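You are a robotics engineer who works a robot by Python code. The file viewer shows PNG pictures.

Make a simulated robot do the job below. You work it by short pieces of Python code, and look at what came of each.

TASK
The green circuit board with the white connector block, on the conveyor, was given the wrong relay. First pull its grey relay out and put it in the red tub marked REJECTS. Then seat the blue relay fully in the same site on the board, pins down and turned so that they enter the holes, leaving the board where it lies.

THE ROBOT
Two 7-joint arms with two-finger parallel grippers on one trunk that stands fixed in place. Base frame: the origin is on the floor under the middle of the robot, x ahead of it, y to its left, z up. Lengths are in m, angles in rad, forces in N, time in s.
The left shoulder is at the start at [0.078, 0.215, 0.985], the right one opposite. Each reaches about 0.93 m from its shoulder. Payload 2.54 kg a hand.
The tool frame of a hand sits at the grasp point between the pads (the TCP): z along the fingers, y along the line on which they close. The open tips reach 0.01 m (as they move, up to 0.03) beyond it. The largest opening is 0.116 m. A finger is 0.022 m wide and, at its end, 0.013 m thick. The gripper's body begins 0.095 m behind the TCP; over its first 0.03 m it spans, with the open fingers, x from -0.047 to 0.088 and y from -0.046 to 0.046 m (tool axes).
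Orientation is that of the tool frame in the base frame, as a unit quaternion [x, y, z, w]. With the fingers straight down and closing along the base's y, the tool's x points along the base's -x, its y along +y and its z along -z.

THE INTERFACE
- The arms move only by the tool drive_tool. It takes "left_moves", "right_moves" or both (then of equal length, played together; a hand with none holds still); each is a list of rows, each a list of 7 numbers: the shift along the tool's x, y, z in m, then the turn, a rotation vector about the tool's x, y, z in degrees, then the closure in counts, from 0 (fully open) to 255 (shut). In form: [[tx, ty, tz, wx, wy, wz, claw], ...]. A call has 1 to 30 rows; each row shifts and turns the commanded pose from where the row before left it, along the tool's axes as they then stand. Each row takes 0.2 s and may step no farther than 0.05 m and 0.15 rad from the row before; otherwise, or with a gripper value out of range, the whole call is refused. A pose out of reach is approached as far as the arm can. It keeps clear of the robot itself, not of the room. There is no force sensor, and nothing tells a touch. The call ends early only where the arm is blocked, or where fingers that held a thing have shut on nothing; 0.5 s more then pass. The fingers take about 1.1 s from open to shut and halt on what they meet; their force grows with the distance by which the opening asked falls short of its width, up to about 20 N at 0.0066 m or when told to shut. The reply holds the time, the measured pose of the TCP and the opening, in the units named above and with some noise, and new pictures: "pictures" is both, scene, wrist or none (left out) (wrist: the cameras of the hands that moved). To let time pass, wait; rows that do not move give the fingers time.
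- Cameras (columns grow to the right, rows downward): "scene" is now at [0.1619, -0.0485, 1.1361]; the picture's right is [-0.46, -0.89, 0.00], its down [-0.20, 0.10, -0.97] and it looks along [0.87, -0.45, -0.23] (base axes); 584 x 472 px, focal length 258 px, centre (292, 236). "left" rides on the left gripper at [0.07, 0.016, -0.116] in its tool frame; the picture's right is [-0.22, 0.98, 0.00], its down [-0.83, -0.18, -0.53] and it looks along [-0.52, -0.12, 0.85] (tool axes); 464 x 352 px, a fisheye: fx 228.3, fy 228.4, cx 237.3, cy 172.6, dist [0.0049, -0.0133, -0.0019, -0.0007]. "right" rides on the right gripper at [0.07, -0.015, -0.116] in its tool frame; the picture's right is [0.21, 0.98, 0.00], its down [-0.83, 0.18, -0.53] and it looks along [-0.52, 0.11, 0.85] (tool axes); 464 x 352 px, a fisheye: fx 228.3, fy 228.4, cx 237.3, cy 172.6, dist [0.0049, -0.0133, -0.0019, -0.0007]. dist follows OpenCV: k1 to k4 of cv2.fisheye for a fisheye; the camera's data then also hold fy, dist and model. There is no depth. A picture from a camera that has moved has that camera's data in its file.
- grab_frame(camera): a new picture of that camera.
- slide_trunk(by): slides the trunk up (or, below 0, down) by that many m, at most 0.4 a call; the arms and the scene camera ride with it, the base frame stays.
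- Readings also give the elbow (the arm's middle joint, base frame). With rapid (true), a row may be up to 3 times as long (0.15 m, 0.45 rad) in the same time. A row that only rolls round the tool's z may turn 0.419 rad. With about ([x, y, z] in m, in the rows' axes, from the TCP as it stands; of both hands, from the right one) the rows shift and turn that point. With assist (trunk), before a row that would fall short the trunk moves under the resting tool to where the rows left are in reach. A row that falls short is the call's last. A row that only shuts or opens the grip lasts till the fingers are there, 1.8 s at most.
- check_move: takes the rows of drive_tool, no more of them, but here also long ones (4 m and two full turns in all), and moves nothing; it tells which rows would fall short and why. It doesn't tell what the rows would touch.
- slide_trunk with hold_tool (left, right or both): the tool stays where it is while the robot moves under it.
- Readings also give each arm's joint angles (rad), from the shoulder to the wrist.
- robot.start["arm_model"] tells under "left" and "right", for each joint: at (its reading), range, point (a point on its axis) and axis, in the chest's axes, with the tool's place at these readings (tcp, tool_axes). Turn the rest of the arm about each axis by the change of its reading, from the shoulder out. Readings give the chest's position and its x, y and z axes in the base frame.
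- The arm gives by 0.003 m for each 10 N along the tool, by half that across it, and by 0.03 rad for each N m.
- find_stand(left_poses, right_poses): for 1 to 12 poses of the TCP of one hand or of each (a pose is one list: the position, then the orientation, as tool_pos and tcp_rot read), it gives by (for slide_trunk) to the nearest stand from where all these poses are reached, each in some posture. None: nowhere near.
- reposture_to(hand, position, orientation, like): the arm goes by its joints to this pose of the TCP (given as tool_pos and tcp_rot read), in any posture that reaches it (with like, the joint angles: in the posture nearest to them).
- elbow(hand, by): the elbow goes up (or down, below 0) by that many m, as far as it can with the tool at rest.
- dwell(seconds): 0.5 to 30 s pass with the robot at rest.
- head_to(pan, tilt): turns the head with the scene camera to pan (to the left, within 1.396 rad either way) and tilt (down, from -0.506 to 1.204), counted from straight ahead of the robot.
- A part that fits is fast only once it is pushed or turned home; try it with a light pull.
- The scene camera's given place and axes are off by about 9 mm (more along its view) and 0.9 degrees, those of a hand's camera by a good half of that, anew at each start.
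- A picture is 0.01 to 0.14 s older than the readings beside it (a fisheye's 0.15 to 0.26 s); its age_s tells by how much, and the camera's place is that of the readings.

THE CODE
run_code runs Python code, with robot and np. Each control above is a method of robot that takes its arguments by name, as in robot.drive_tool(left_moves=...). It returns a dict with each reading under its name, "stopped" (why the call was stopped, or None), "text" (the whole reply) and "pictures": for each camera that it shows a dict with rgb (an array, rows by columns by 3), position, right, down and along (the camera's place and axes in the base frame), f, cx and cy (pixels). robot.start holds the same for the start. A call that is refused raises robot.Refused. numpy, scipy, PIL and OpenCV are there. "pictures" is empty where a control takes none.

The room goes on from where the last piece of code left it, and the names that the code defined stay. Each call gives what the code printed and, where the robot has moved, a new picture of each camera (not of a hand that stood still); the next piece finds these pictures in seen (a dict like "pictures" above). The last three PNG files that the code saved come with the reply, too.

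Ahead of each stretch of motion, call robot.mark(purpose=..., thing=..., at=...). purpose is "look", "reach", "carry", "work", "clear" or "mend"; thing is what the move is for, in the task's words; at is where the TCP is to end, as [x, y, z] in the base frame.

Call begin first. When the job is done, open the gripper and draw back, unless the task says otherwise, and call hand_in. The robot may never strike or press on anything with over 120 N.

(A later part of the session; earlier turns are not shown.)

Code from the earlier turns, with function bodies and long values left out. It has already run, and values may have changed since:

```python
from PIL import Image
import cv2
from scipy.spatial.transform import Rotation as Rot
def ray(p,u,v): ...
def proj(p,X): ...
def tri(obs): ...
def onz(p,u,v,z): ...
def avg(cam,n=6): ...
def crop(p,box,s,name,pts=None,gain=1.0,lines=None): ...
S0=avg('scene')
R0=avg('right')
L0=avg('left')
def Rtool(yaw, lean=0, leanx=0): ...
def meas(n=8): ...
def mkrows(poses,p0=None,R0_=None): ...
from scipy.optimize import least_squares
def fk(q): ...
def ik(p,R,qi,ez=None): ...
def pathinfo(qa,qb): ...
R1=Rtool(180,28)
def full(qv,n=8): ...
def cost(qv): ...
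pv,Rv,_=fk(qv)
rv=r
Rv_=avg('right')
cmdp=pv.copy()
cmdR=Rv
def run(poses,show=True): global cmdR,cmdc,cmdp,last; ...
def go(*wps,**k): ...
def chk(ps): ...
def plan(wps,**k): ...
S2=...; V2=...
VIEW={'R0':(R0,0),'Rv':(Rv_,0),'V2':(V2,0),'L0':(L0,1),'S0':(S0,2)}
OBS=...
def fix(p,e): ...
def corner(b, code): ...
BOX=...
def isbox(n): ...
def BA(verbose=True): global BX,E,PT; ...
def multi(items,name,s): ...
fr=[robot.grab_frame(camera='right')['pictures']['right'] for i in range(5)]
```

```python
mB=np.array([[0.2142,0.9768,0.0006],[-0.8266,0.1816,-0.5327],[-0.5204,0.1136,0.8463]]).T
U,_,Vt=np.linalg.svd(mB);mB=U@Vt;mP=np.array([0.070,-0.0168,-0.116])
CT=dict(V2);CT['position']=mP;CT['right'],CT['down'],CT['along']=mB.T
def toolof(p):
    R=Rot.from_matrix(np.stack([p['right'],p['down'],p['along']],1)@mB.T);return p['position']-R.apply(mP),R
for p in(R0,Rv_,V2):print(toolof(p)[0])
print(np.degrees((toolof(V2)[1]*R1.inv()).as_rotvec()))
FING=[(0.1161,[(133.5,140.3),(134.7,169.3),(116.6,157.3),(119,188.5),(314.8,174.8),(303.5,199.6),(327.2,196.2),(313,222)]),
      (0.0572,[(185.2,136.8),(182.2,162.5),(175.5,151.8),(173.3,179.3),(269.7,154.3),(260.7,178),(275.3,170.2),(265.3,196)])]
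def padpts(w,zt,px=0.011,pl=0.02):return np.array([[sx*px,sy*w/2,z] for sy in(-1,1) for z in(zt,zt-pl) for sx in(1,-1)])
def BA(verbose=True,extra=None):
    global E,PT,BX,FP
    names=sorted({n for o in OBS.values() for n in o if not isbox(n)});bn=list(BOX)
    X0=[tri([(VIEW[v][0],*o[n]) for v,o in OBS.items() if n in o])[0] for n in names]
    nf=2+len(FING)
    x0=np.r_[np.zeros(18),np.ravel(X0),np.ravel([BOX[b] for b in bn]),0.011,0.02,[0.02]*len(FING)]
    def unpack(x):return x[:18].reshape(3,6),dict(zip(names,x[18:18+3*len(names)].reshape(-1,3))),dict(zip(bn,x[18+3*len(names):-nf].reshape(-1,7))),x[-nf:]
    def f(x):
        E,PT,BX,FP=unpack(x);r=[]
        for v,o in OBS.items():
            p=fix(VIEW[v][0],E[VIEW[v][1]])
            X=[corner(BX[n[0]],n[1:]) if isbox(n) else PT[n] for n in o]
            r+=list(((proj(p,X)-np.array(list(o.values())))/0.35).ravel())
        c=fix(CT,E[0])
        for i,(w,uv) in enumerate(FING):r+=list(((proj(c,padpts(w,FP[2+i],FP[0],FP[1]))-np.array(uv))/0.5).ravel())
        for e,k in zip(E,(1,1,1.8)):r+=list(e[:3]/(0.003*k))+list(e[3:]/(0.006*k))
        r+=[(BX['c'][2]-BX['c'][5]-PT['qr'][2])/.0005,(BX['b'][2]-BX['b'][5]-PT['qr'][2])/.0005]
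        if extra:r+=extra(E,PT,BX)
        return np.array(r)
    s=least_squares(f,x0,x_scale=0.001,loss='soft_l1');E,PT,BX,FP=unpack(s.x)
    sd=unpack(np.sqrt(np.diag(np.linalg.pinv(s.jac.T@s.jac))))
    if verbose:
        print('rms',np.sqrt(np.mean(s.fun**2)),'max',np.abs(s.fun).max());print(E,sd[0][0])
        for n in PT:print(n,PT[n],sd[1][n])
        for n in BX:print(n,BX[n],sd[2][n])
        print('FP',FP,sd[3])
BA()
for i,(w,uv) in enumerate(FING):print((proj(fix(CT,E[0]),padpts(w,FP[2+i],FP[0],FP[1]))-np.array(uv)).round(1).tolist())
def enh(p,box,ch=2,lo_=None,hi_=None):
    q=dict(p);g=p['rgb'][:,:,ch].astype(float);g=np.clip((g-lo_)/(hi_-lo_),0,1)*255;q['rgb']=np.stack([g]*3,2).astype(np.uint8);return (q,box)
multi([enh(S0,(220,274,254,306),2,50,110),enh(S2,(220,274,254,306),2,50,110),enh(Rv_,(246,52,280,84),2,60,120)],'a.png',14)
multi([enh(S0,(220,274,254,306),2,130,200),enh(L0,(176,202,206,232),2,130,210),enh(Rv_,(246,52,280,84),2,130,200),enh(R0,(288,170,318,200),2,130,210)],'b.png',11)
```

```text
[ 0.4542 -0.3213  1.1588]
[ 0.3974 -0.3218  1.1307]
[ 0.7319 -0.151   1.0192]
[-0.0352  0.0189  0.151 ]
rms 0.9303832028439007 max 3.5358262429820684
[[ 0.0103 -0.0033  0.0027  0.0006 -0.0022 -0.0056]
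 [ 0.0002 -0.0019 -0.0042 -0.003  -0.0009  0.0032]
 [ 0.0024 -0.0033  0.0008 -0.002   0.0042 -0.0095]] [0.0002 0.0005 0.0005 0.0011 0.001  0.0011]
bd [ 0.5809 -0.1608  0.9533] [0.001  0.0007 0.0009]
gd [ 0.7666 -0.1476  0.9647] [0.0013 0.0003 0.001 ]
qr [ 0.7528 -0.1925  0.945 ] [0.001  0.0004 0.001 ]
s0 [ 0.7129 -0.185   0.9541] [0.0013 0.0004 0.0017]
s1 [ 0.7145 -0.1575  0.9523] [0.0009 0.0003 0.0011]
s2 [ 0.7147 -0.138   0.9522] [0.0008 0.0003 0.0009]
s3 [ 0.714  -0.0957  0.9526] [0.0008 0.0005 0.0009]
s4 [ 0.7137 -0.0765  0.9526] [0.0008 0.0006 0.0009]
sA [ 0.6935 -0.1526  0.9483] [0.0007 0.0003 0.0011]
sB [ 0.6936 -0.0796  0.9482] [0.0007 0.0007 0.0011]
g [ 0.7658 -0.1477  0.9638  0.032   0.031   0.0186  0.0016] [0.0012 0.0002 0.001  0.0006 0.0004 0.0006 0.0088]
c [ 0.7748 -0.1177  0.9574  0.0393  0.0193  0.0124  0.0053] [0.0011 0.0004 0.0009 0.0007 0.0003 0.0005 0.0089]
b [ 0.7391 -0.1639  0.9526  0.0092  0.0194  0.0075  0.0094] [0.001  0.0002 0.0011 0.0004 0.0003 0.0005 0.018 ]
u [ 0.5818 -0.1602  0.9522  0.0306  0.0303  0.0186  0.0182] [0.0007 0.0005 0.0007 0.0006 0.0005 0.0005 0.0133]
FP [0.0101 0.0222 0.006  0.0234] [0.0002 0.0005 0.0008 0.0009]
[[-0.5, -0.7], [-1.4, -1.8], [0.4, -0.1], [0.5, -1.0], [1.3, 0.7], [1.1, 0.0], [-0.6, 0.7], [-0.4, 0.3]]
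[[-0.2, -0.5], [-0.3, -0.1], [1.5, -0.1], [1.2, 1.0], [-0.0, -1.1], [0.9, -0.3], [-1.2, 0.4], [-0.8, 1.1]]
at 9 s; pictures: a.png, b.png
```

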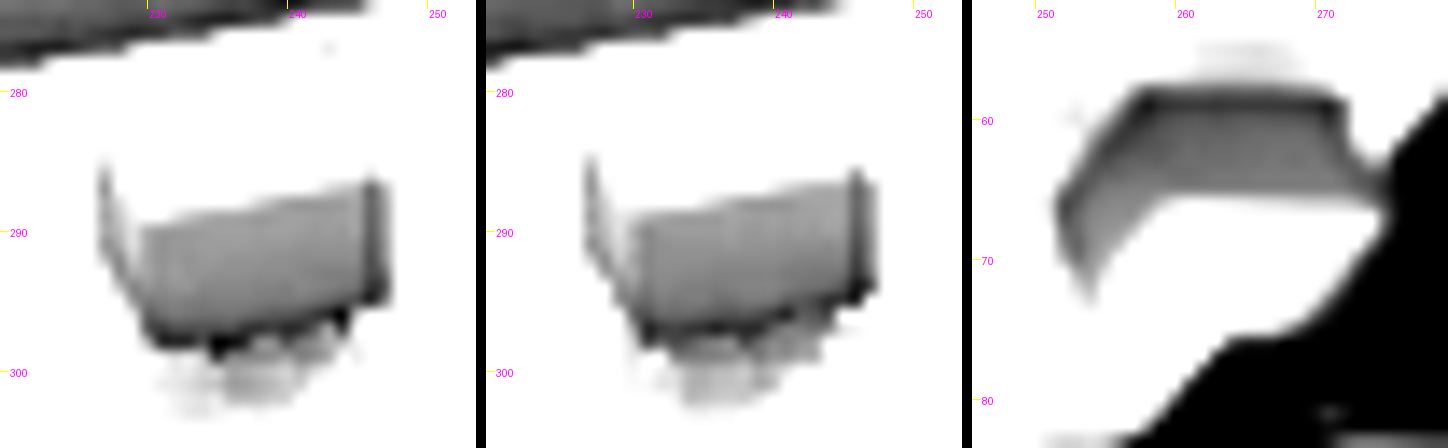

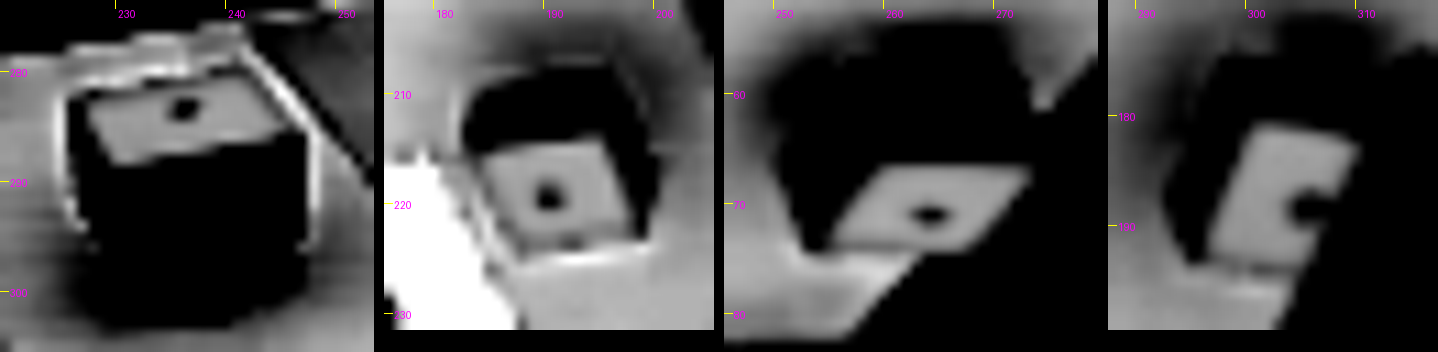

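```python
def padpts(w,zt,px=0.011,pl=0.02,toe=0.035):return np.array([[sx*px,sy*(w/2+toe*(zt-z-0.008)),z] for sy in(-1,1) for z in(zt,zt-pl) for sx in(1,-1)])
BA()
def sync(p):
    global cmdp,cmdR
    cmdp,cmdR=toolof(p)
sync(V2)
RG=Rtool(180,15);ZT=0.027
def tcp_for(tip,R):return np.array(tip)-R.apply([0,0,ZT])
g=BX['g']
p3=tcp_for([g[0]+0.002,g[1],g[2]+0.011],RG)
ps=plan([(p3,RG,165)],v=0.015,w=0.06);c=chk(ps);print(p3,len(ps),c)
if 'every' in c:
    robot.mark(purpose='reach',thing='grey relay',at=p3.tolist())
    run(ps)
    V3=avg('right');S3=avg('scene');print(toolof(V3)[0],np.degrees((toolof(V3)[1]*RG.inv()).as_rotvec()))
    crop(V3,(160,90,300,200),8,'a.png',gain=1.3);crop(S3,(175,215,255,275),12,'b.png')
```

```text
rms 0.8381296052146651 max 3.471402068006826
[[ 0.0104 -0.0036  0.0027  0.0005 -0.0022 -0.0057]
 [ 0.0001 -0.002  -0.0041 -0.0028 -0.0009  0.0032]
 [ 0.0025 -0.0032  0.0009 -0.0021  0.004  -0.0096]] [0.0002 0.0005 0.0005 0.0011 0.001  0.0011]
bd [ 0.5807 -0.1608  0.9532] [0.001  0.0007 0.0009]
gd [ 0.7663 -0.1476  0.9646] [0.0013 0.0003 0.001 ]
qr [ 0.7526 -0.1925  0.9449] [0.001  0.0004 0.0009]
s0 [ 0.7127 -0.1849  0.9539] [0.0013 0.0004 0.0017]
s1 [ 0.7142 -0.1574  0.9521] [0.0009 0.0003 0.0011]
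s2 [ 0.7145 -0.138   0.952 ] [0.0008 0.0003 0.0009]
s3 [ 0.7138 -0.0957  0.9524] [0.0008 0.0005 0.0009]
s4 [ 0.7135 -0.0765  0.9524] [0.0007 0.0006 0.0009]
sA [ 0.6933 -0.1526  0.9482] [0.0007 0.0003 0.0011]
sB [ 0.6934 -0.0796  0.948 ] [0.0007 0.0007 0.0011]
g [ 0.7656 -0.1477  0.9636  0.032   0.031   0.0185  0.0017] [0.0012 0.0002 0.001  0.0006 0.0004 0.0006 0.0089]
c [ 0.7746 -0.1176  0.9573  0.0393  0.0193  0.0124  0.0053] [0.0011 0.0003 0.0009 0.0007 0.0003 0.0005 0.0089]
b [ 0.7389 -0.1639  0.9524  0.0092  0.0194  0.0075  0.0095] [0.001  0.0002 0.0011 0.0004 0.0003 0.0005 0.018 ]
u [ 0.5816 -0.1602  0.9521  0.0306  0.0303  0.0186  0.0181] [0.0007 0.0005 0.0007 0.0006 0.0005 0.0005 0.0133]
FP [0.0101 0.0219 0.0063 0.0238] [0.0001 0.0004 0.0007 0.0008]
[ 0.7606 -0.1477  1.0007] 5 every row is in reach
t 10.7 cmd [ 0.7606 -0.1477  1.0007] meas [0.7629, -0.1465, 0.9995] rot err [-0.   -0.17  0.  ] w 0.0411 q [1.915, 0.187, -1.475, 0.586, 1.524, -1.696, 0.401] chest [0.0481, 0.0003, 0.985]
[ 0.7617 -0.1456  1.0009] [ 0.1836 -0.1974 -0.022 ]
at 11 s; pictures: scene, right, a.png, b.png
```

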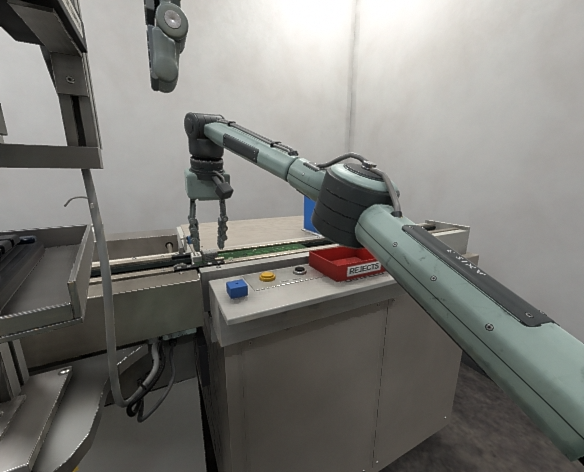

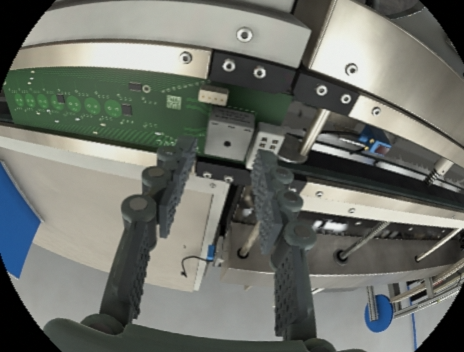

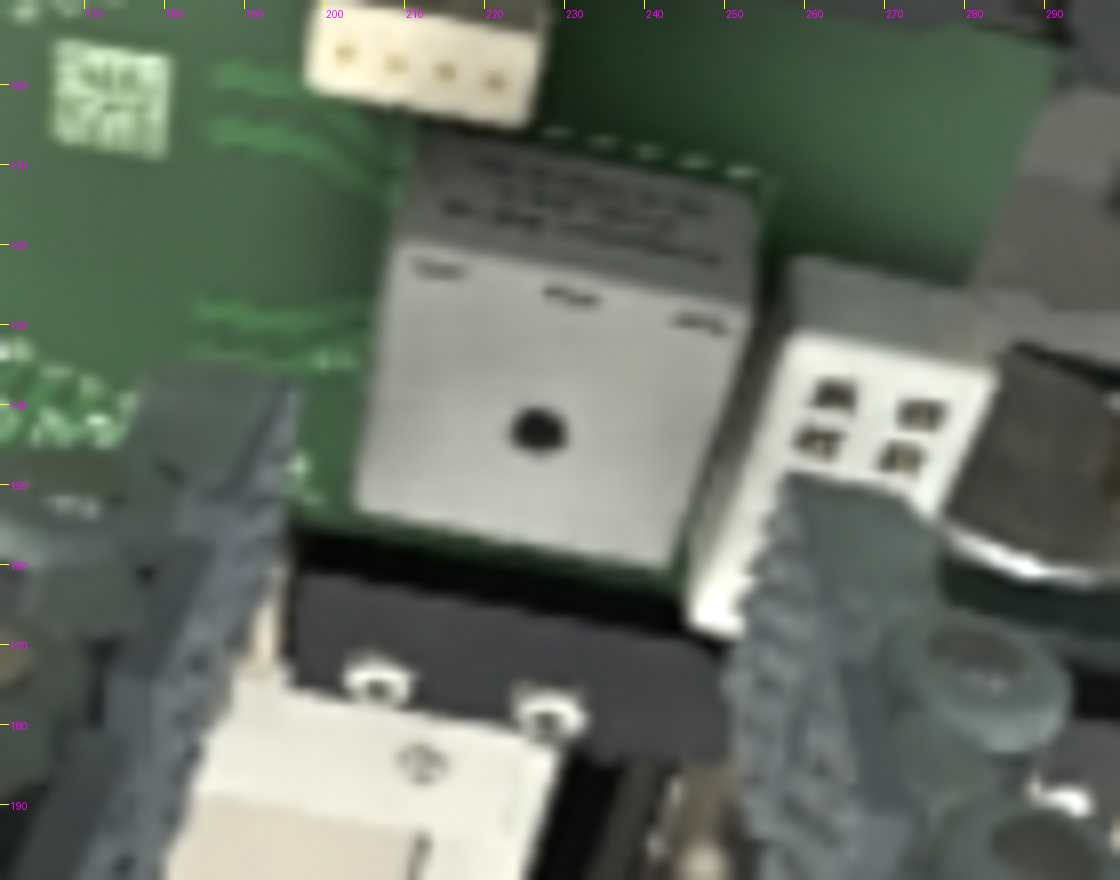

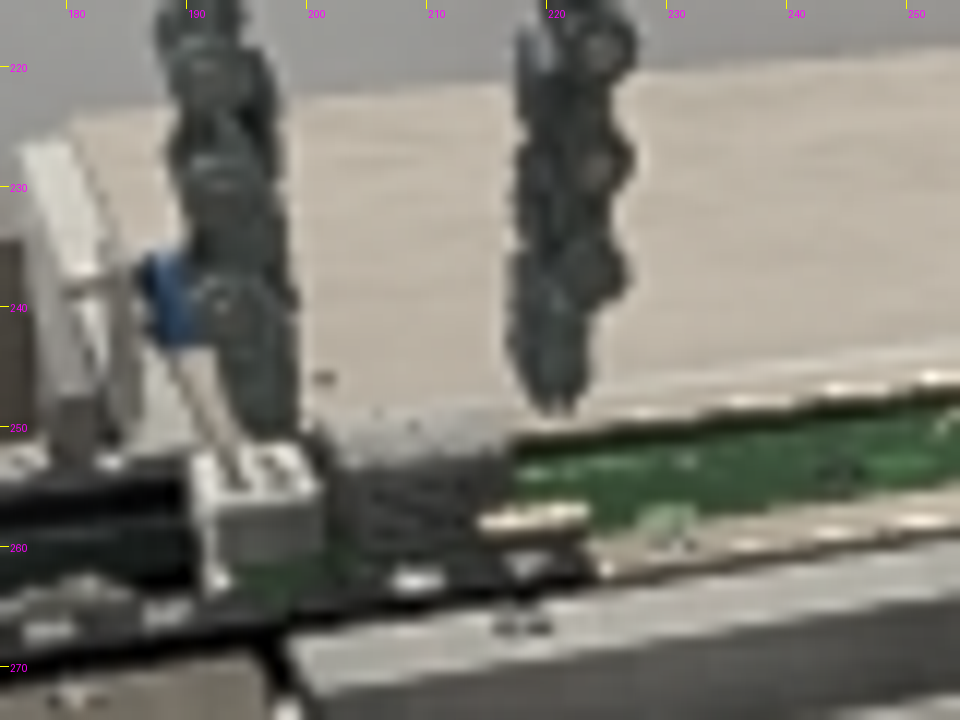

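```python
def edges(b):
    cs=[f'{i}{j}{k}' for i in(0,1) for j in(0,1) for k in(0,1)]
    return [(corner(b,a),corner(b,c)) for a in cs for c in cs if a<c and sum(x!=y for x,y in zip(a,c))==1 and((a[2]==c[2]=='1')or(a[0]==c[0]=='0'))]
def ov(p,bs):return [tuple(proj(p,np.array(e))) for b in bs for e in edges(b)]
c3=fix(V3,E[0])
print({n:proj(c3,PT[n])[0].round(1).tolist() for n in PT})
fp=proj(fix(CT,E[0]),padpts(0.0411,0.025,FP[0],FP[1]));print(fp.round(1).tolist())
crop(V3,(180,85,290,185),10,'a.png',gain=1.3,lines=ov(c3,[BX['g'],BX['c'],BX['b']]),pts=fp)
crop(V3,(160,20,370,125),6,'b.png',pts=[proj(c3,PT[n])[0] for n in PT])
```

```text
{'bd': [269.7, -118.4], 'gd': [224.2, 143.0], 'qr': [171.3, 101.8], 's0': [182.1, 57.4], 's1': [225.4, 65.9], 's2': [255.7, 72.9], 's3': [317.5, 89.4], 's4': [341.8, 97.4], 'sA': [240.6, 35.1], 'sB': [348.1, 68.7]}
[[197.6, 138.1], [193.8, 163.9], [190.3, 153.1], [186.8, 181.4], [257.4, 150.1], [250.1, 174.7], [261.3, 167.0], [252.6, 193.6]]
at 11 s; pictures: a.png, b.png
```

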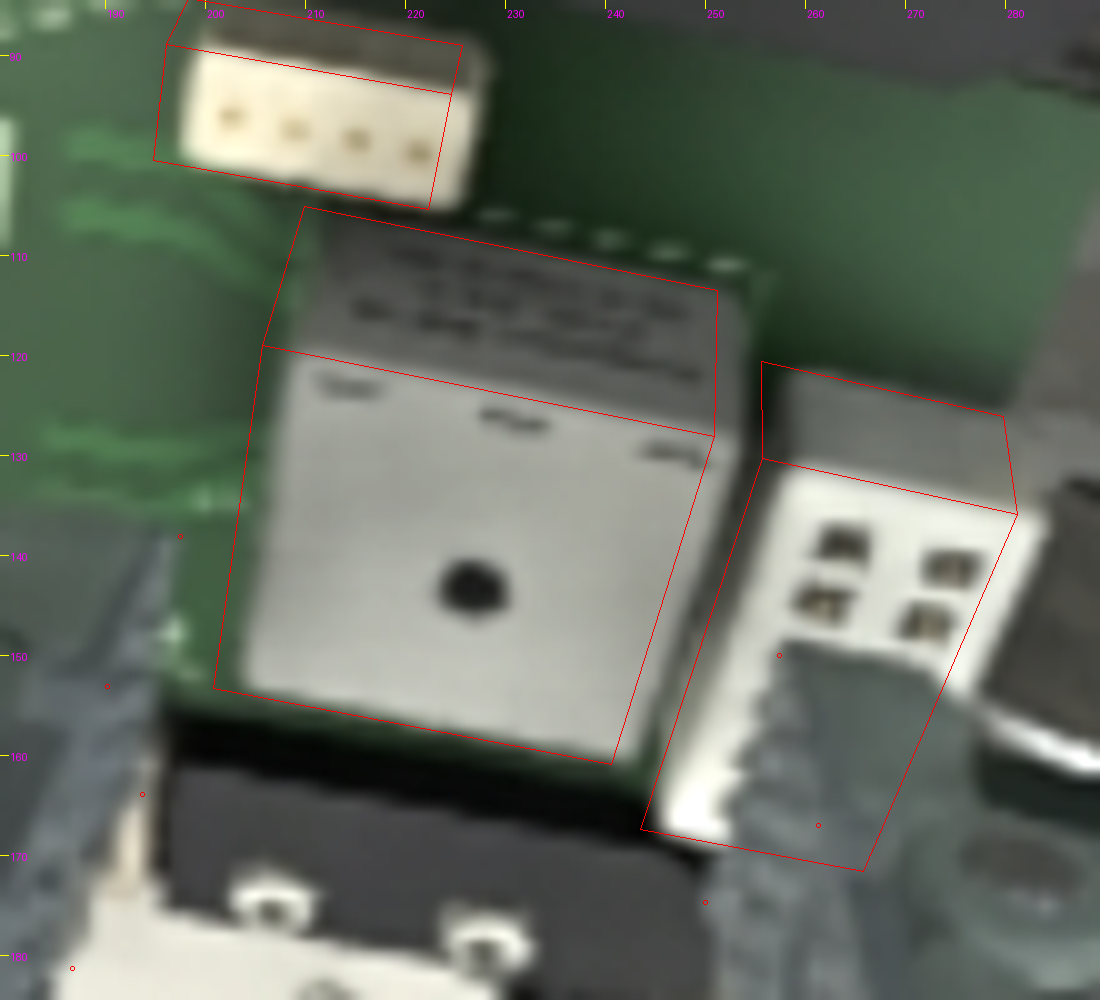

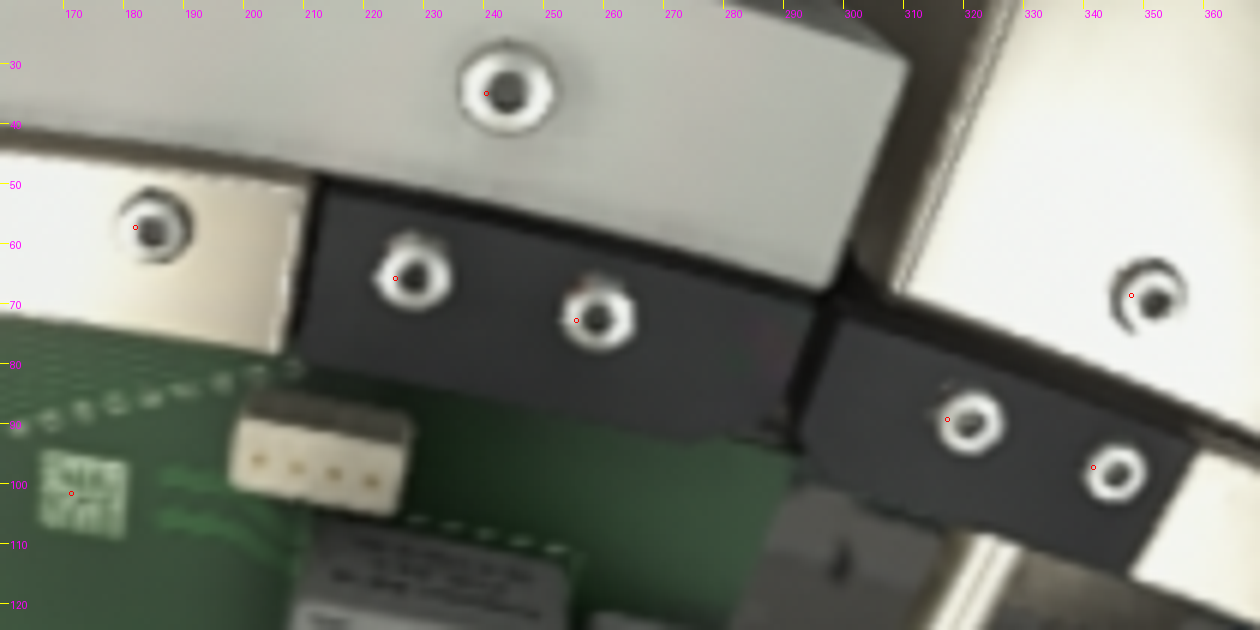

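```python
VIEW['V3']=(V3,0)
OBS['V3']=dict(sA=(244,34.7),s0=(185,57.8),s1=(228.5,65.7),s2=(259.2,72.5),s3=(321.1,89.9),s4=(345.5,98.3),sB=(351.8,69.6),gd=(226.8,143.2),qr=(173.5,101.7),
  g001=(208.5,119.2),g011=(253.6,128.2),g111=(243,160.7),g101=(203.4,152.9),g010=(254.6,113.8),g000=(212,105.3),c001=(258.2,130.8),c011=(284.2,136.3),c101=(245.3,167.8),c000=(258.5,121),
  b001=(199.3,89),b011=(227.5,93.7),b111=(225.3,105.5),b101=(197.4,100.7))
FING.append((0.0411,[(197.2,137.5),(193.8,163.6),(189.8,153.1),(186.5,181.2),(257.6,149.2),(250,174.5),(261.5,166.8),(252.8,193.4)]))
def BA(verbose=True,extra=None):
    global E,PT,BX,FP,CAM
    names=sorted({n for o in OBS.values() for n in o if not isbox(n)});bn=list(BOX);vs=list(OBS)
    X0=[tri([(VIEW[v][0],*o[n]) for v,o in OBS.items() if n in o])[0] for n in names]
    parts=[np.zeros(18),np.ravel(X0),np.ravel([BOX[b] for b in bn]),np.r_[0.011,0.02,[0.02]*len(FING)],np.zeros(6*len(vs))]
    ix=np.cumsum([len(a) for a in parts])[:-1];x0=np.concatenate(parts)
    def unpack(x):
        a=np.split(x,ix);return a[0].reshape(3,6),dict(zip(names,a[1].reshape(-1,3))),dict(zip(bn,a[2].reshape(-1,7))),a[3],dict(zip(vs,a[4].reshape(-1,6)))
    def f(x):
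        E,PT,BX,FP,N=unpack(x);r=[]
        for v,o in OBS.items():
            p=fix(VIEW[v][0],E[VIEW[v][1]]+N[v])
            X=[corner(BX[n[0]],n[1:]) if isbox(n) else PT[n] for n in o]
            r+=list(((proj(p,X)-np.array(list(o.values())))/0.35).ravel())+list(N[v][:3]/0.0009)+list(N[v][3:]/0.0025)
        c=fix(CT,E[0])
        for i,(w,uv) in enumerate(FING):r+=list(((proj(c,padpts(w,FP[2+i],FP[0],FP[1]))-np.array(uv))/0.5).ravel())
        for e,k in zip(E,(1,1,1.8)):r+=list(e[:3]/(0.004*k))+list(e[3:]/(0.006*k))
        r+=[(BX['c'][2]-BX['c'][5]-PT['qr'][2])/.0005,(BX['b'][2]-BX['b'][5]-PT['qr'][2])/.0005]
        if extra:r+=extra(E,PT,BX)
        return np.array(r)
    s=least_squares(f,x0,x_scale=0.001,loss='soft_l1',max_nfev=30);E,PT,BX,FP,N=unpack(s.x)
    CAM={v:fix(VIEW[v][0],E[VIEW[v][1]]+N[v]) for v in vs}
    sd=unpack(np.sqrt(np.diag(np.linalg.pinv(s.jac.T@s.jac))))
    if verbose:
        print('rms',np.sqrt(np.mean(s.fun**2)),'max',np.abs(s.fun).max());print(E,sd[0][0])
        for n in PT:print(n,PT[n],sd[1][n])
        for n in BX:print(n,BX[n],sd[2][n])
        print('FP',FP,sd[3])
BA()
def truetool(c):
    ct=fix(CT,E[0]);R=Rot.from_matrix(np.stack([c['right'],c['down'],c['along']],1)@np.stack([ct['right'],ct['down'],ct['along']],1).T)
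    return c['position']-R.apply(ct['position']),R
t,R=truetool(CAM['V3']);print('tool',t,np.degrees((R*RG.inv()).as_rotvec()))
pads=t+R.apply(padpts(0.0411,FP[4],FP[0],FP[1]));print(pads[[0,1,4,5]])
# scene check
def pnp(p,e,obs,sp=0.002,sr=0.006):
    X=[corner(BX[n[0]],n[1:]) if isbox(n) else PT[n] for n in obs];uv=np.array(list(obs.values()))
    s=least_squares(lambda x:np.r_[((proj(fix(p,e+x),X)-uv)/.3).ravel(),x[:3]/sp,x[3:]/sr],np.zeros(6),x_scale=.001,loss='soft_l1');return fix(p,e+s.x)
cs=pnp(S3,E[2],dict(sA=(218,266.3),s1=(218.6,261.3),s2=(209.3,262.7),s3=(188.4,265.6),s4=(178.4,266.9),c011=(192.4,257.3),c001=(201.3,256)))
crop(S3,(180,230,235,275),18,'a.png',gain=1.3,pts=proj(cs,pads),lines=ov(cs,[BX['g'],BX['c']]))
```

```text
rms 0.7089252556527476 max 3.1745336541481657
[[ 0.0099 -0.0032  0.002  -0.0002  0.0012 -0.0012]
 [ 0.0008 -0.0013 -0.0054 -0.0018 -0.0003  0.0044]
 [ 0.0025 -0.0045  0.0002 -0.0034  0.003  -0.0059]] [0.0005 0.0011 0.0018 0.0031 0.0031 0.0018]
bd [ 0.5802 -0.1598  0.9545] [0.0012 0.001  0.0018]
gd [ 0.765  -0.1467  0.9662] [0.0016 0.0009 0.0022]
qr [ 0.7515 -0.1913  0.9463] [0.0014 0.0009 0.0021]
s0 [ 0.7129 -0.184   0.9538] [0.0013 0.0009 0.0022]
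s1 [ 0.7133 -0.1564  0.9536] [0.0012 0.0009 0.0021]
s2 [ 0.7133 -0.1371  0.9539] [0.0012 0.0009 0.002 ]
s3 [ 0.7129 -0.0948  0.9542] [0.0013 0.001  0.0021]
s4 [ 0.7127 -0.0755  0.9543] [0.0013 0.0011 0.0021]
sA [ 0.6924 -0.1516  0.9497] [0.0012 0.0009 0.002 ]
sB [ 0.6927 -0.0785  0.9498] [0.0012 0.0011 0.0021]
g [ 0.764  -0.1468  0.9653  0.0314  0.0308  0.0182  0.0007] [0.0015 0.0009 0.0021 0.0004 0.0003 0.0004 0.006 ]
c [ 0.7737 -0.1168  0.9587  0.0392  0.0194  0.0124  0.0015] [0.0015 0.001  0.0021 0.0005 0.0003 0.0004 0.0071]
b [ 0.738  -0.1628  0.9537  0.0093  0.0193  0.0075  0.0128] [0.0013 0.0009 0.0021 0.0003 0.0002 0.0005 0.0115]
u [ 0.5812 -0.1593  0.9533  0.0306  0.0302  0.0186  0.0135] [0.0011 0.0009 0.0017 0.0006 0.0005 0.0005 0.0124]
FP [0.0101 0.0221 0.0055 0.023  0.0246] [0.0001 0.0003 0.0021 0.0022 0.0022]
tool [ 0.7619 -0.1466  1.0004] [ 0.0442 -0.2668  0.0606]
[[ 0.7586 -0.1669  0.974 ]
 [ 0.7782 -0.1668  0.9793]
 [ 0.7586 -0.1263  0.974 ]
 [ 0.7782 -0.1263  0.9793]]
at 11 s; pictures: a.png
```

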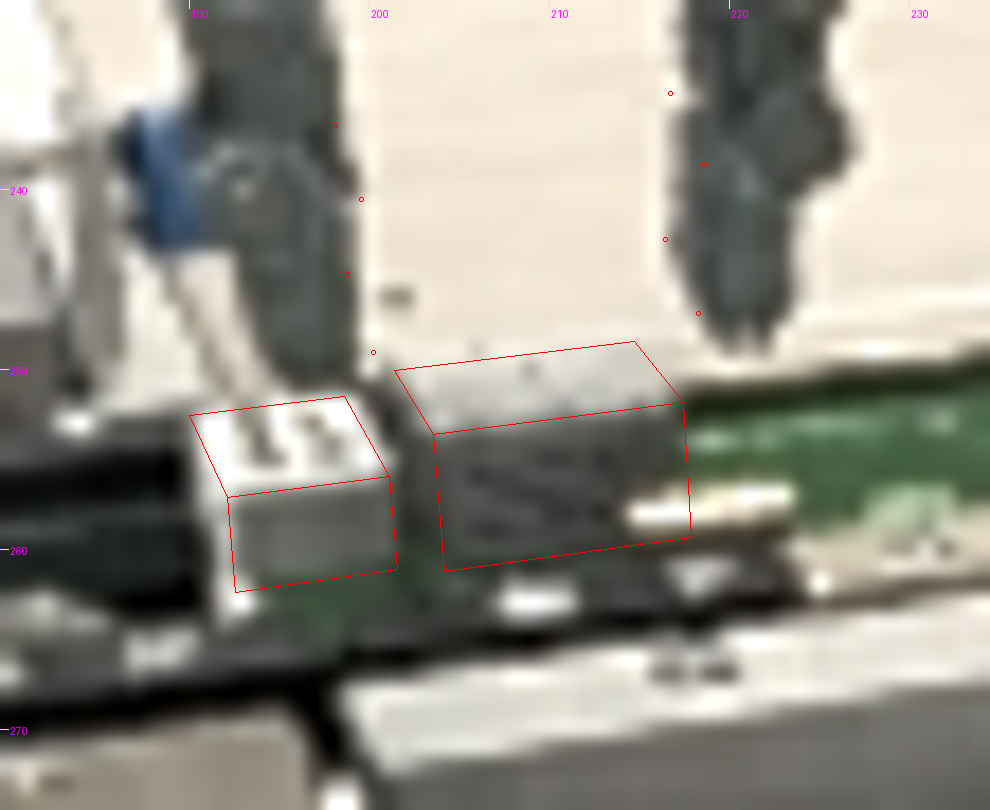

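```python
VIEW['S2']=(S2,2);VIEW['S3']=(S3,2)
OBS['S2']=dict(sA=(218,266.3),s1=(218.7,261.4),s2=(209.3,262.7),s3=(188.4,265.7),s4=(178.5,266.9),c011=(192.4,257.3),c001=(201.3,256),gd=(209,250),qr=(230,257.7),g011=(203,253.6),g001=(217.3,251.7))
OBS['S3']=dict(sA=(218,266.3),s1=(218.6,261.3),s2=(209.3,262.7),s3=(188.4,265.6),s4=(178.4,266.9),c011=(192.4,257.3),c001=(201.3,256),gd=(209,250),qr=(230,257.7),g011=(203,253.5),g001=(217.3,251.6))
BA(False)
items=[]
for s,v,w,i,box in(('S0','R0',0.1161,2,(312,130,412,180)),('S2','V2',0.0572,3,(182,215,240,265))):
    t,R=truetool(CAM[v]);pads=t+R.apply(padpts(w,FP[i],FP[0],FP[1]))
    items.append((VIEW[s][0],box,dict(gain=1.3,pts=proj(CAM[s],pads))))
multi(items[:1],'a.png',12);multi(items[1:],'b.png',16)
multi([(V3,(170,125,210,190),dict(gain=2)),(V3,(240,140,285,205),dict(gain=2))],'c.png',14)
```

```text
at 11 s; pictures: a.png, b.png, c.png
```

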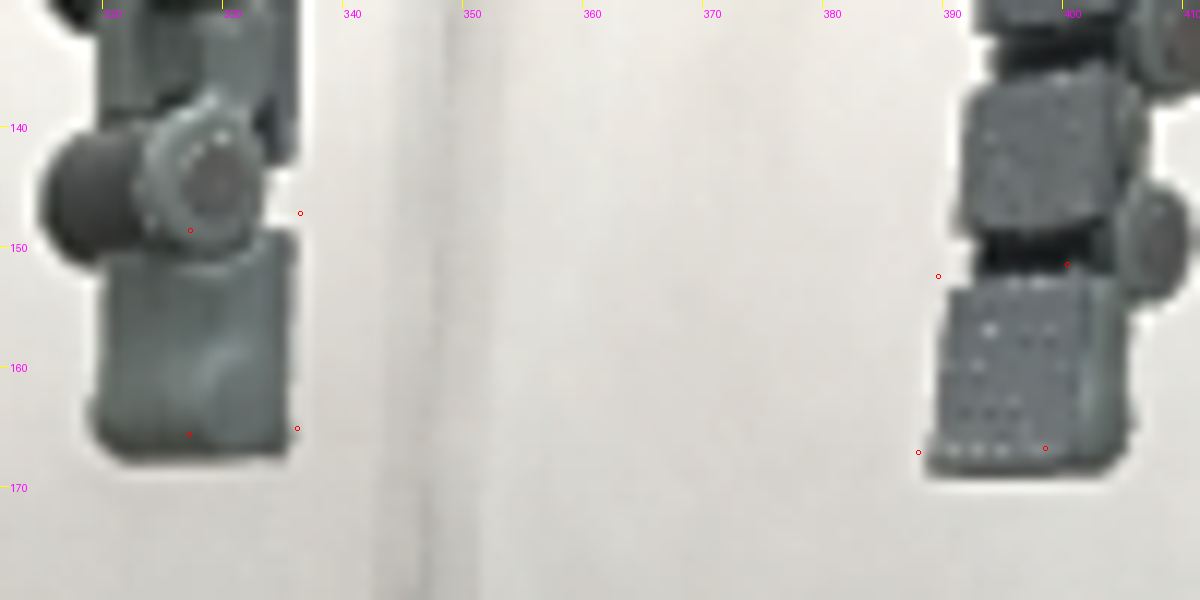

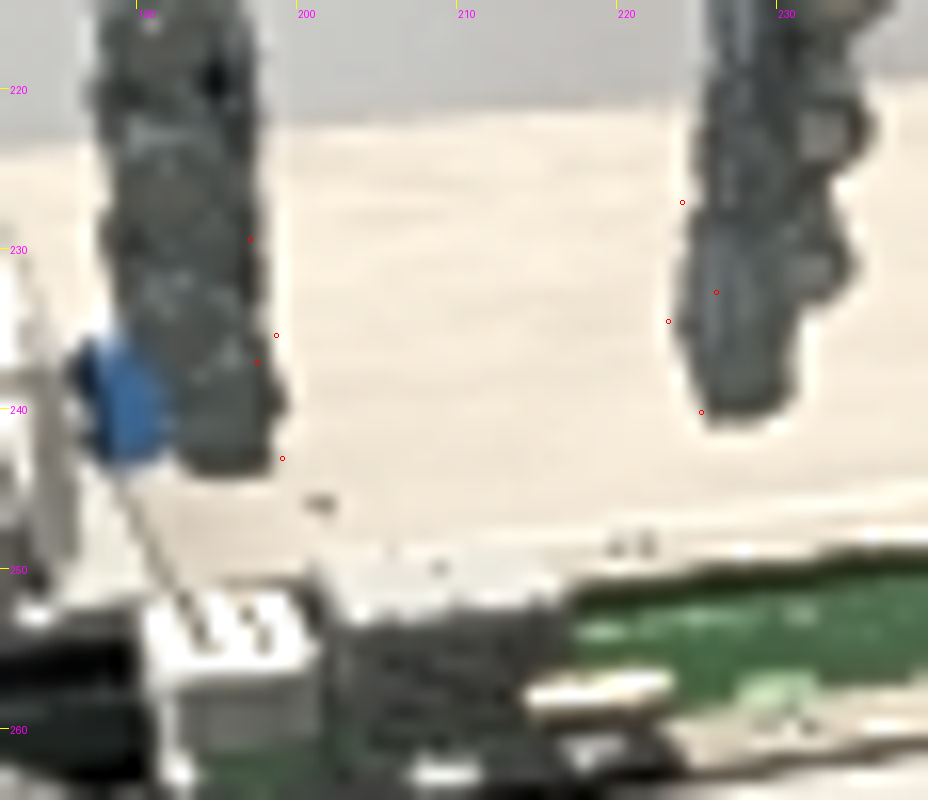

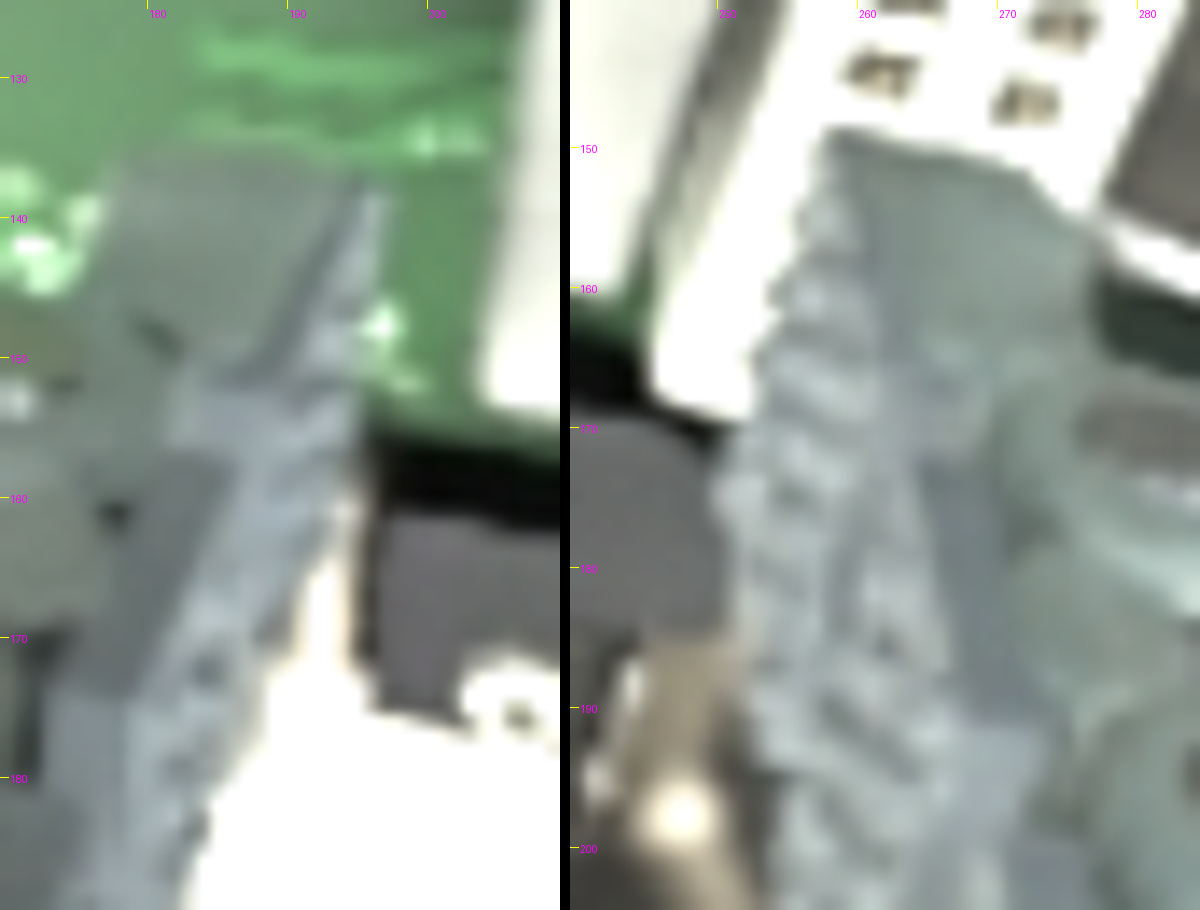

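```python
pG=cmdp+np.array([-0.0045,-0.0002,-0.0123])
robot.mark(purpose='reach',thing='grey relay',at=pG.tolist())
go((pG,RG,165),v=0.005)
V4=avg('right');S4=avg('scene')
run([(pG,RG,255)])
V5=avg('right');S5=avg('scene')
multi([(V4,(180,100,290,200),dict(gain=1.3)),(V5,(180,100,290,200),dict(gain=1.3))],'a.png',7)
multi([(S4,(180,230,235,275),dict(gain=1.5)),(S5,(180,230,235,275),dict(gain=1.5))],'b.png',13)
```

```text
t 11.8 cmd [ 0.7561 -0.1479  0.9884] meas [0.7597, -0.1475, 0.9909] rot err [ 0.29 -0.17 -0.42] w 0.0411 q [1.897, 0.223, -1.47, 0.663, 1.518, -1.688, 0.447] chest [0.0479, 0.0004, 0.9851]
t 12.8 cmd [ 0.7561 -0.1479  0.9884] meas [0.7594, -0.1471, 0.9913] rot err [ 0.16 -0.29 -0.33] w 0.0308 q [1.899, 0.22, -1.47, 0.66, 1.518, -1.689, 0.447] chest [0.0478, 0.0004, 0.985]
at 13 s; pictures: scene, right, a.png, b.png
```

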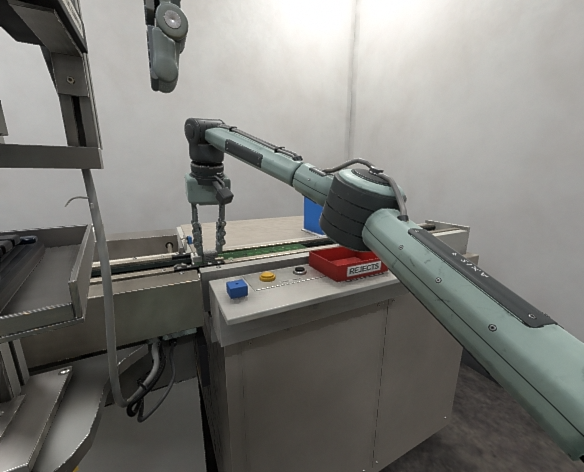

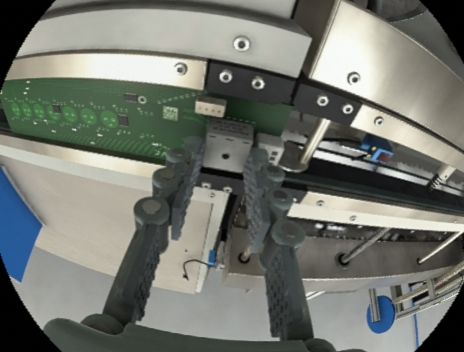

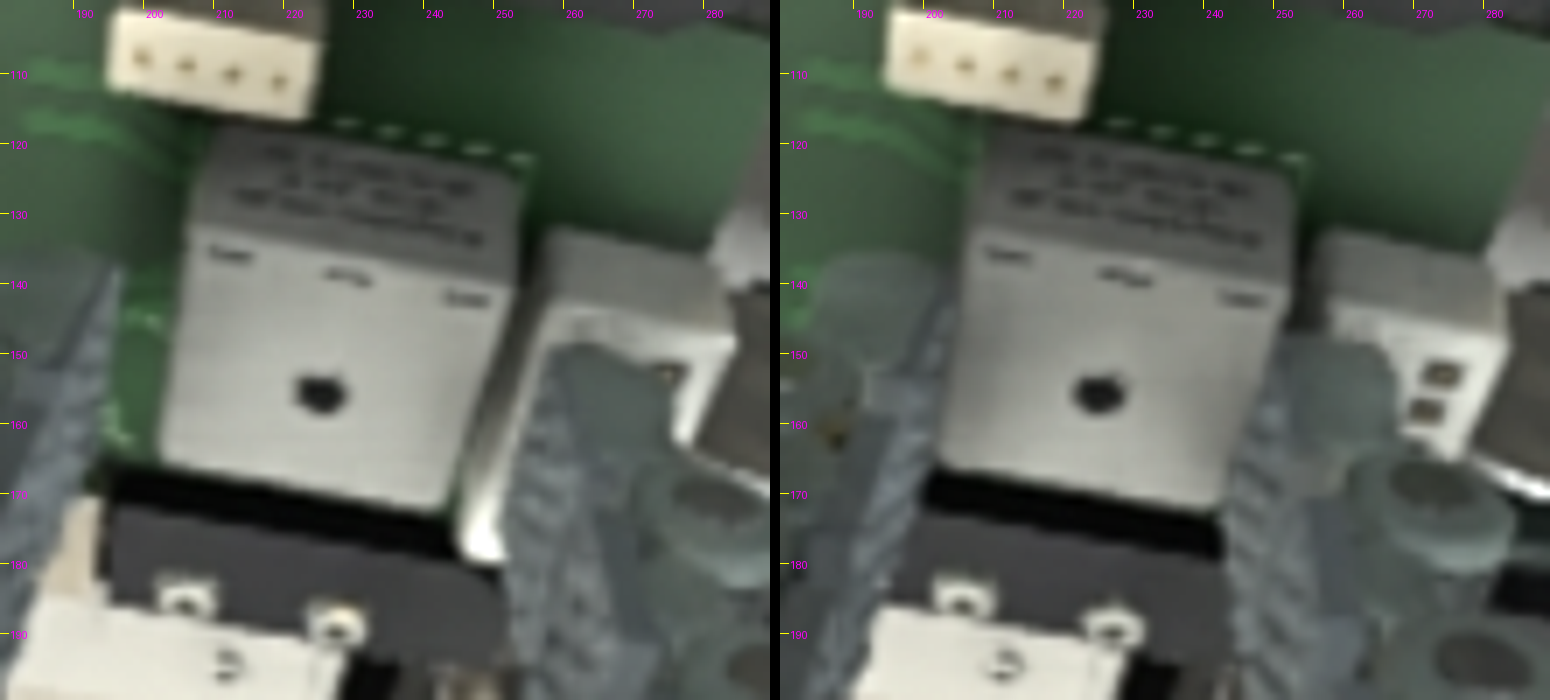

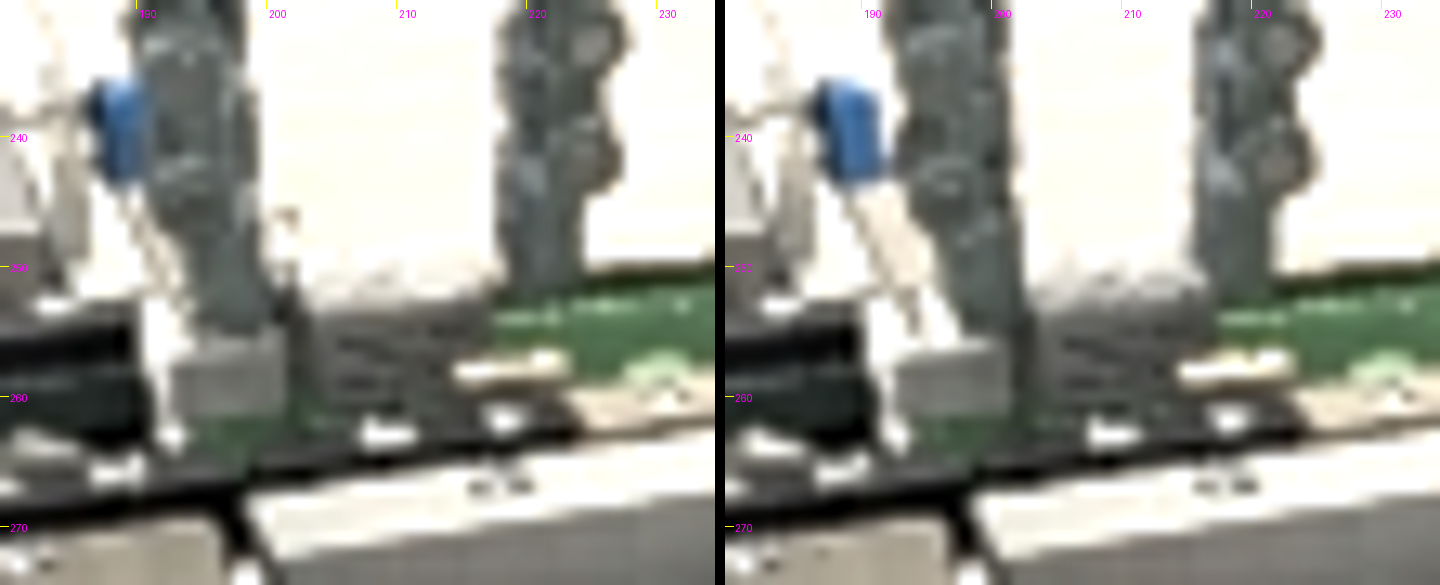

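```python
from scipy.ndimage import map_coordinates,gaussian_filter
def samp(p,X,ch=None):
    uv=proj(p,X);g=p['rgb'].astype(float);g=g.mean(2) if ch is None else g[:,:,ch]
    return map_coordinates(g,[uv[:,1],uv[:,0]],order=1,mode='nearest')
def topview(p,c,half,res,gain=1.2):
    n=int(2*half/res);a=(np.arange(n)-(n-1)/2)*res
    X=np.stack([c[0]+a[:,None]+0*a[None],c[1]+a[None]+0*a[:,None],np.full((n,n),c[2])],2)
    uv=proj(p,X.reshape(-1,3)).reshape(n,n,2).astype(np.float32)
    return np.clip(cv2.remap(p['rgb'],uv[...,0],uv[...,1],cv2.INTER_CUBIC)*gain,0,255).astype(np.uint8)
def track(ref,cur,X,half=0.005,sr=0.005):
    res=0.0002
    T=topview(ref,X,half,res,1).mean(2).astype(np.float32);I=topview(cur,X,half+sr,res,1).mean(2).astype(np.float32)
    m=cv2.matchTemplate(I,T,cv2.TM_CCOEFF_NORMED);i,j=np.unravel_index(m.argmax(),m.shape)
    d=np.array([i-(m.shape[0]-1)/2,j-(m.shape[1]-1)/2,0.])
    if 0<i<m.shape[0]-1 and 0<j<m.shape[1]-1:
        d[0]+=.5*(m[i-1,j]-m[i+1,j])/(m[i-1,j]-2*m[i,j]+m[i+1,j]);d[1]+=.5*(m[i,j-1]-m[i,j+1])/(m[i,j-1]-2*m[i,j]+m[i,j+1])
    return proj(cur,X+d*res)[0],m.max()
REF=CAM['V3'];zb=PT['qr'][2];zr=PT['s2'][2]
LM={n:PT[n] for n in('sA','sB','s0','s1','s2','s3','s4','qr')}
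LM['beige']=np.array(BX['b'][:3])
for n,uv,z in(('f1',(206.7,175.3),zr),('f2',(228,179.3),zr),('f3',(212.3,184.8),zr-.004),('ring',(146.5,88.5),zb),('s5',(376.5,111.5),zr),('chip',(127,109),zb+.001)):
    X=onz(REF,*uv,z);u2,sc=track(REF,CAM['V2'],X,0.004,0.004);Y,er=tri([(REF,*uv),(CAM['V2'],*u2)]);print(n,X,Y,round(sc,2));LM[n]=X if n!='f3' else Y
def locate(p,verbose=False,skip=()):
    c=fix(p,E[0])
    for it in range(2):
        tr={n:track(REF,c,X,0.005,0.005 if it==0 else 0.002) for n,X in LM.items() if n not in skip}
        ns=[n for n in tr if tr[n][1]>0.75];X=np.array([LM[n] for n in ns]);uv=np.array([tr[n][0] for n in ns])
        s=least_squares(lambda x:np.r_[((proj(fix(p,E[0]+x),X)-uv)/.2).ravel(),x[:3]/.0015,x[3:]/.003],np.zeros(6),x_scale=.001,loss='cauchy');c=fix(p,E[0]+s.x)
    if verbose:print(len(ns),'res',np.linalg.norm(proj(c,X)-uv,axis=1).round(2))
    return c
for nm,p in(('V3',V3),('V4',V4),('V5',V5)):
    c=locate(p,True);t,R=truetool(c);print(nm,t,np.degrees((R*RG.inv()).as_rotvec()),toolof(p)[0])
print(BX['g'],BX['c'],FP)
```

```text
f1 [ 0.8168 -0.157   0.9538] [ 0.8165 -0.1569  0.954 ] 0.7
f2 [ 0.8169 -0.1374  0.9538] [ 0.8174 -0.1372  0.9533] 0.67
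f3 [ 0.8337 -0.1502  0.9498] [ 0.833  -0.1503  0.9504] 0.84
ring [ 0.7436 -0.2129  0.9462] [ 0.7435 -0.2127  0.9463] 0.96
s5 [ 0.7135 -0.0457  0.9538] [ 0.7135 -0.0458  0.9538] 0.85
chip [ 0.7639 -0.2303  0.9472] [ 0.7638 -0.23    0.9473] 0.82
15 res [0.01 0.01 0.01 0.01 0.01 0.01 0.01 0.01 0.01 0.01 0.01 0.01 0.01 0.02
 0.02]
V3 [ 0.7619 -0.1466  1.0003] [ 0.054  -0.2519  0.0547] [ 0.7617 -0.1456  1.0009]
15 res [0.11 0.11 0.17 0.04 0.03 0.01 0.09 0.05 0.22 0.16 0.18 0.09 0.06 0.02
 0.24]
V4 [ 0.7584 -0.1471  0.9911] [ 0.0702 -0.4815 -0.5032] [ 0.7593 -0.1463  0.991 ]
15 res [0.01 0.1  0.36 0.11 0.09 0.03 0.03 0.04 0.41 0.06 0.29 0.1  0.08 0.03
 0.18]
V5 [ 0.758  -0.1467  0.9915] [-0.0824 -0.3956 -0.5757] [ 0.7581 -0.1466  0.991 ]
[ 0.7639 -0.1468  0.9654  0.0314  0.0308  0.0182 -0.0003] [ 0.7736 -0.1169  0.9587  0.0392  0.0194  0.0123  0.0027] [0.0101 0.0221 0.0057 0.0231 0.0247]
at 13 s; pictures: none, as the robot has not moved
```

```python
C4=locate(V4);C5=locate(V5);cmdG=cmdp.copy()
pU=cmdp+np.array([0.0005,0,0.032])
ps=plan([(pU,RG,255)],v=0.005);c=chk(ps);print(c)
if 'every' in c:
    robot.mark(purpose='work',thing='grey relay',at=pU.tolist())
    run(ps)
    V6=avg('right');S6=avg('scene');C6=locate(V6,True,skip=('f1','f2','f3'));t,R=truetool(C6);print(t,np.degrees((R*RG.inv()).as_rotvec()))
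    crop(V6,(180,70,290,185),9,'a.png',gain=1.4);crop(S6,(180,225,235,270),16,'b.png')
```

```text
every row is in reach
t 15.0 cmd [ 0.7566 -0.1479  1.0204] meas [0.76, -0.1459, 1.0217] rot err [-0.2  -0.06 -0.26] w 0.0308 q [1.946, 0.143, -1.457, 0.501, 1.506, -1.733, 0.365] chest [0.0481, 0.0003, 0.985]
12 res [0.29 0.06 0.29 0.18 0.13 0.07 0.08 0.42 0.62 0.17 0.12 0.25]
[ 0.759  -0.1471  1.0222] [-0.1401 -0.0576 -0.5469]
at 15 s; pictures: scene, right, a.png, b.png
```

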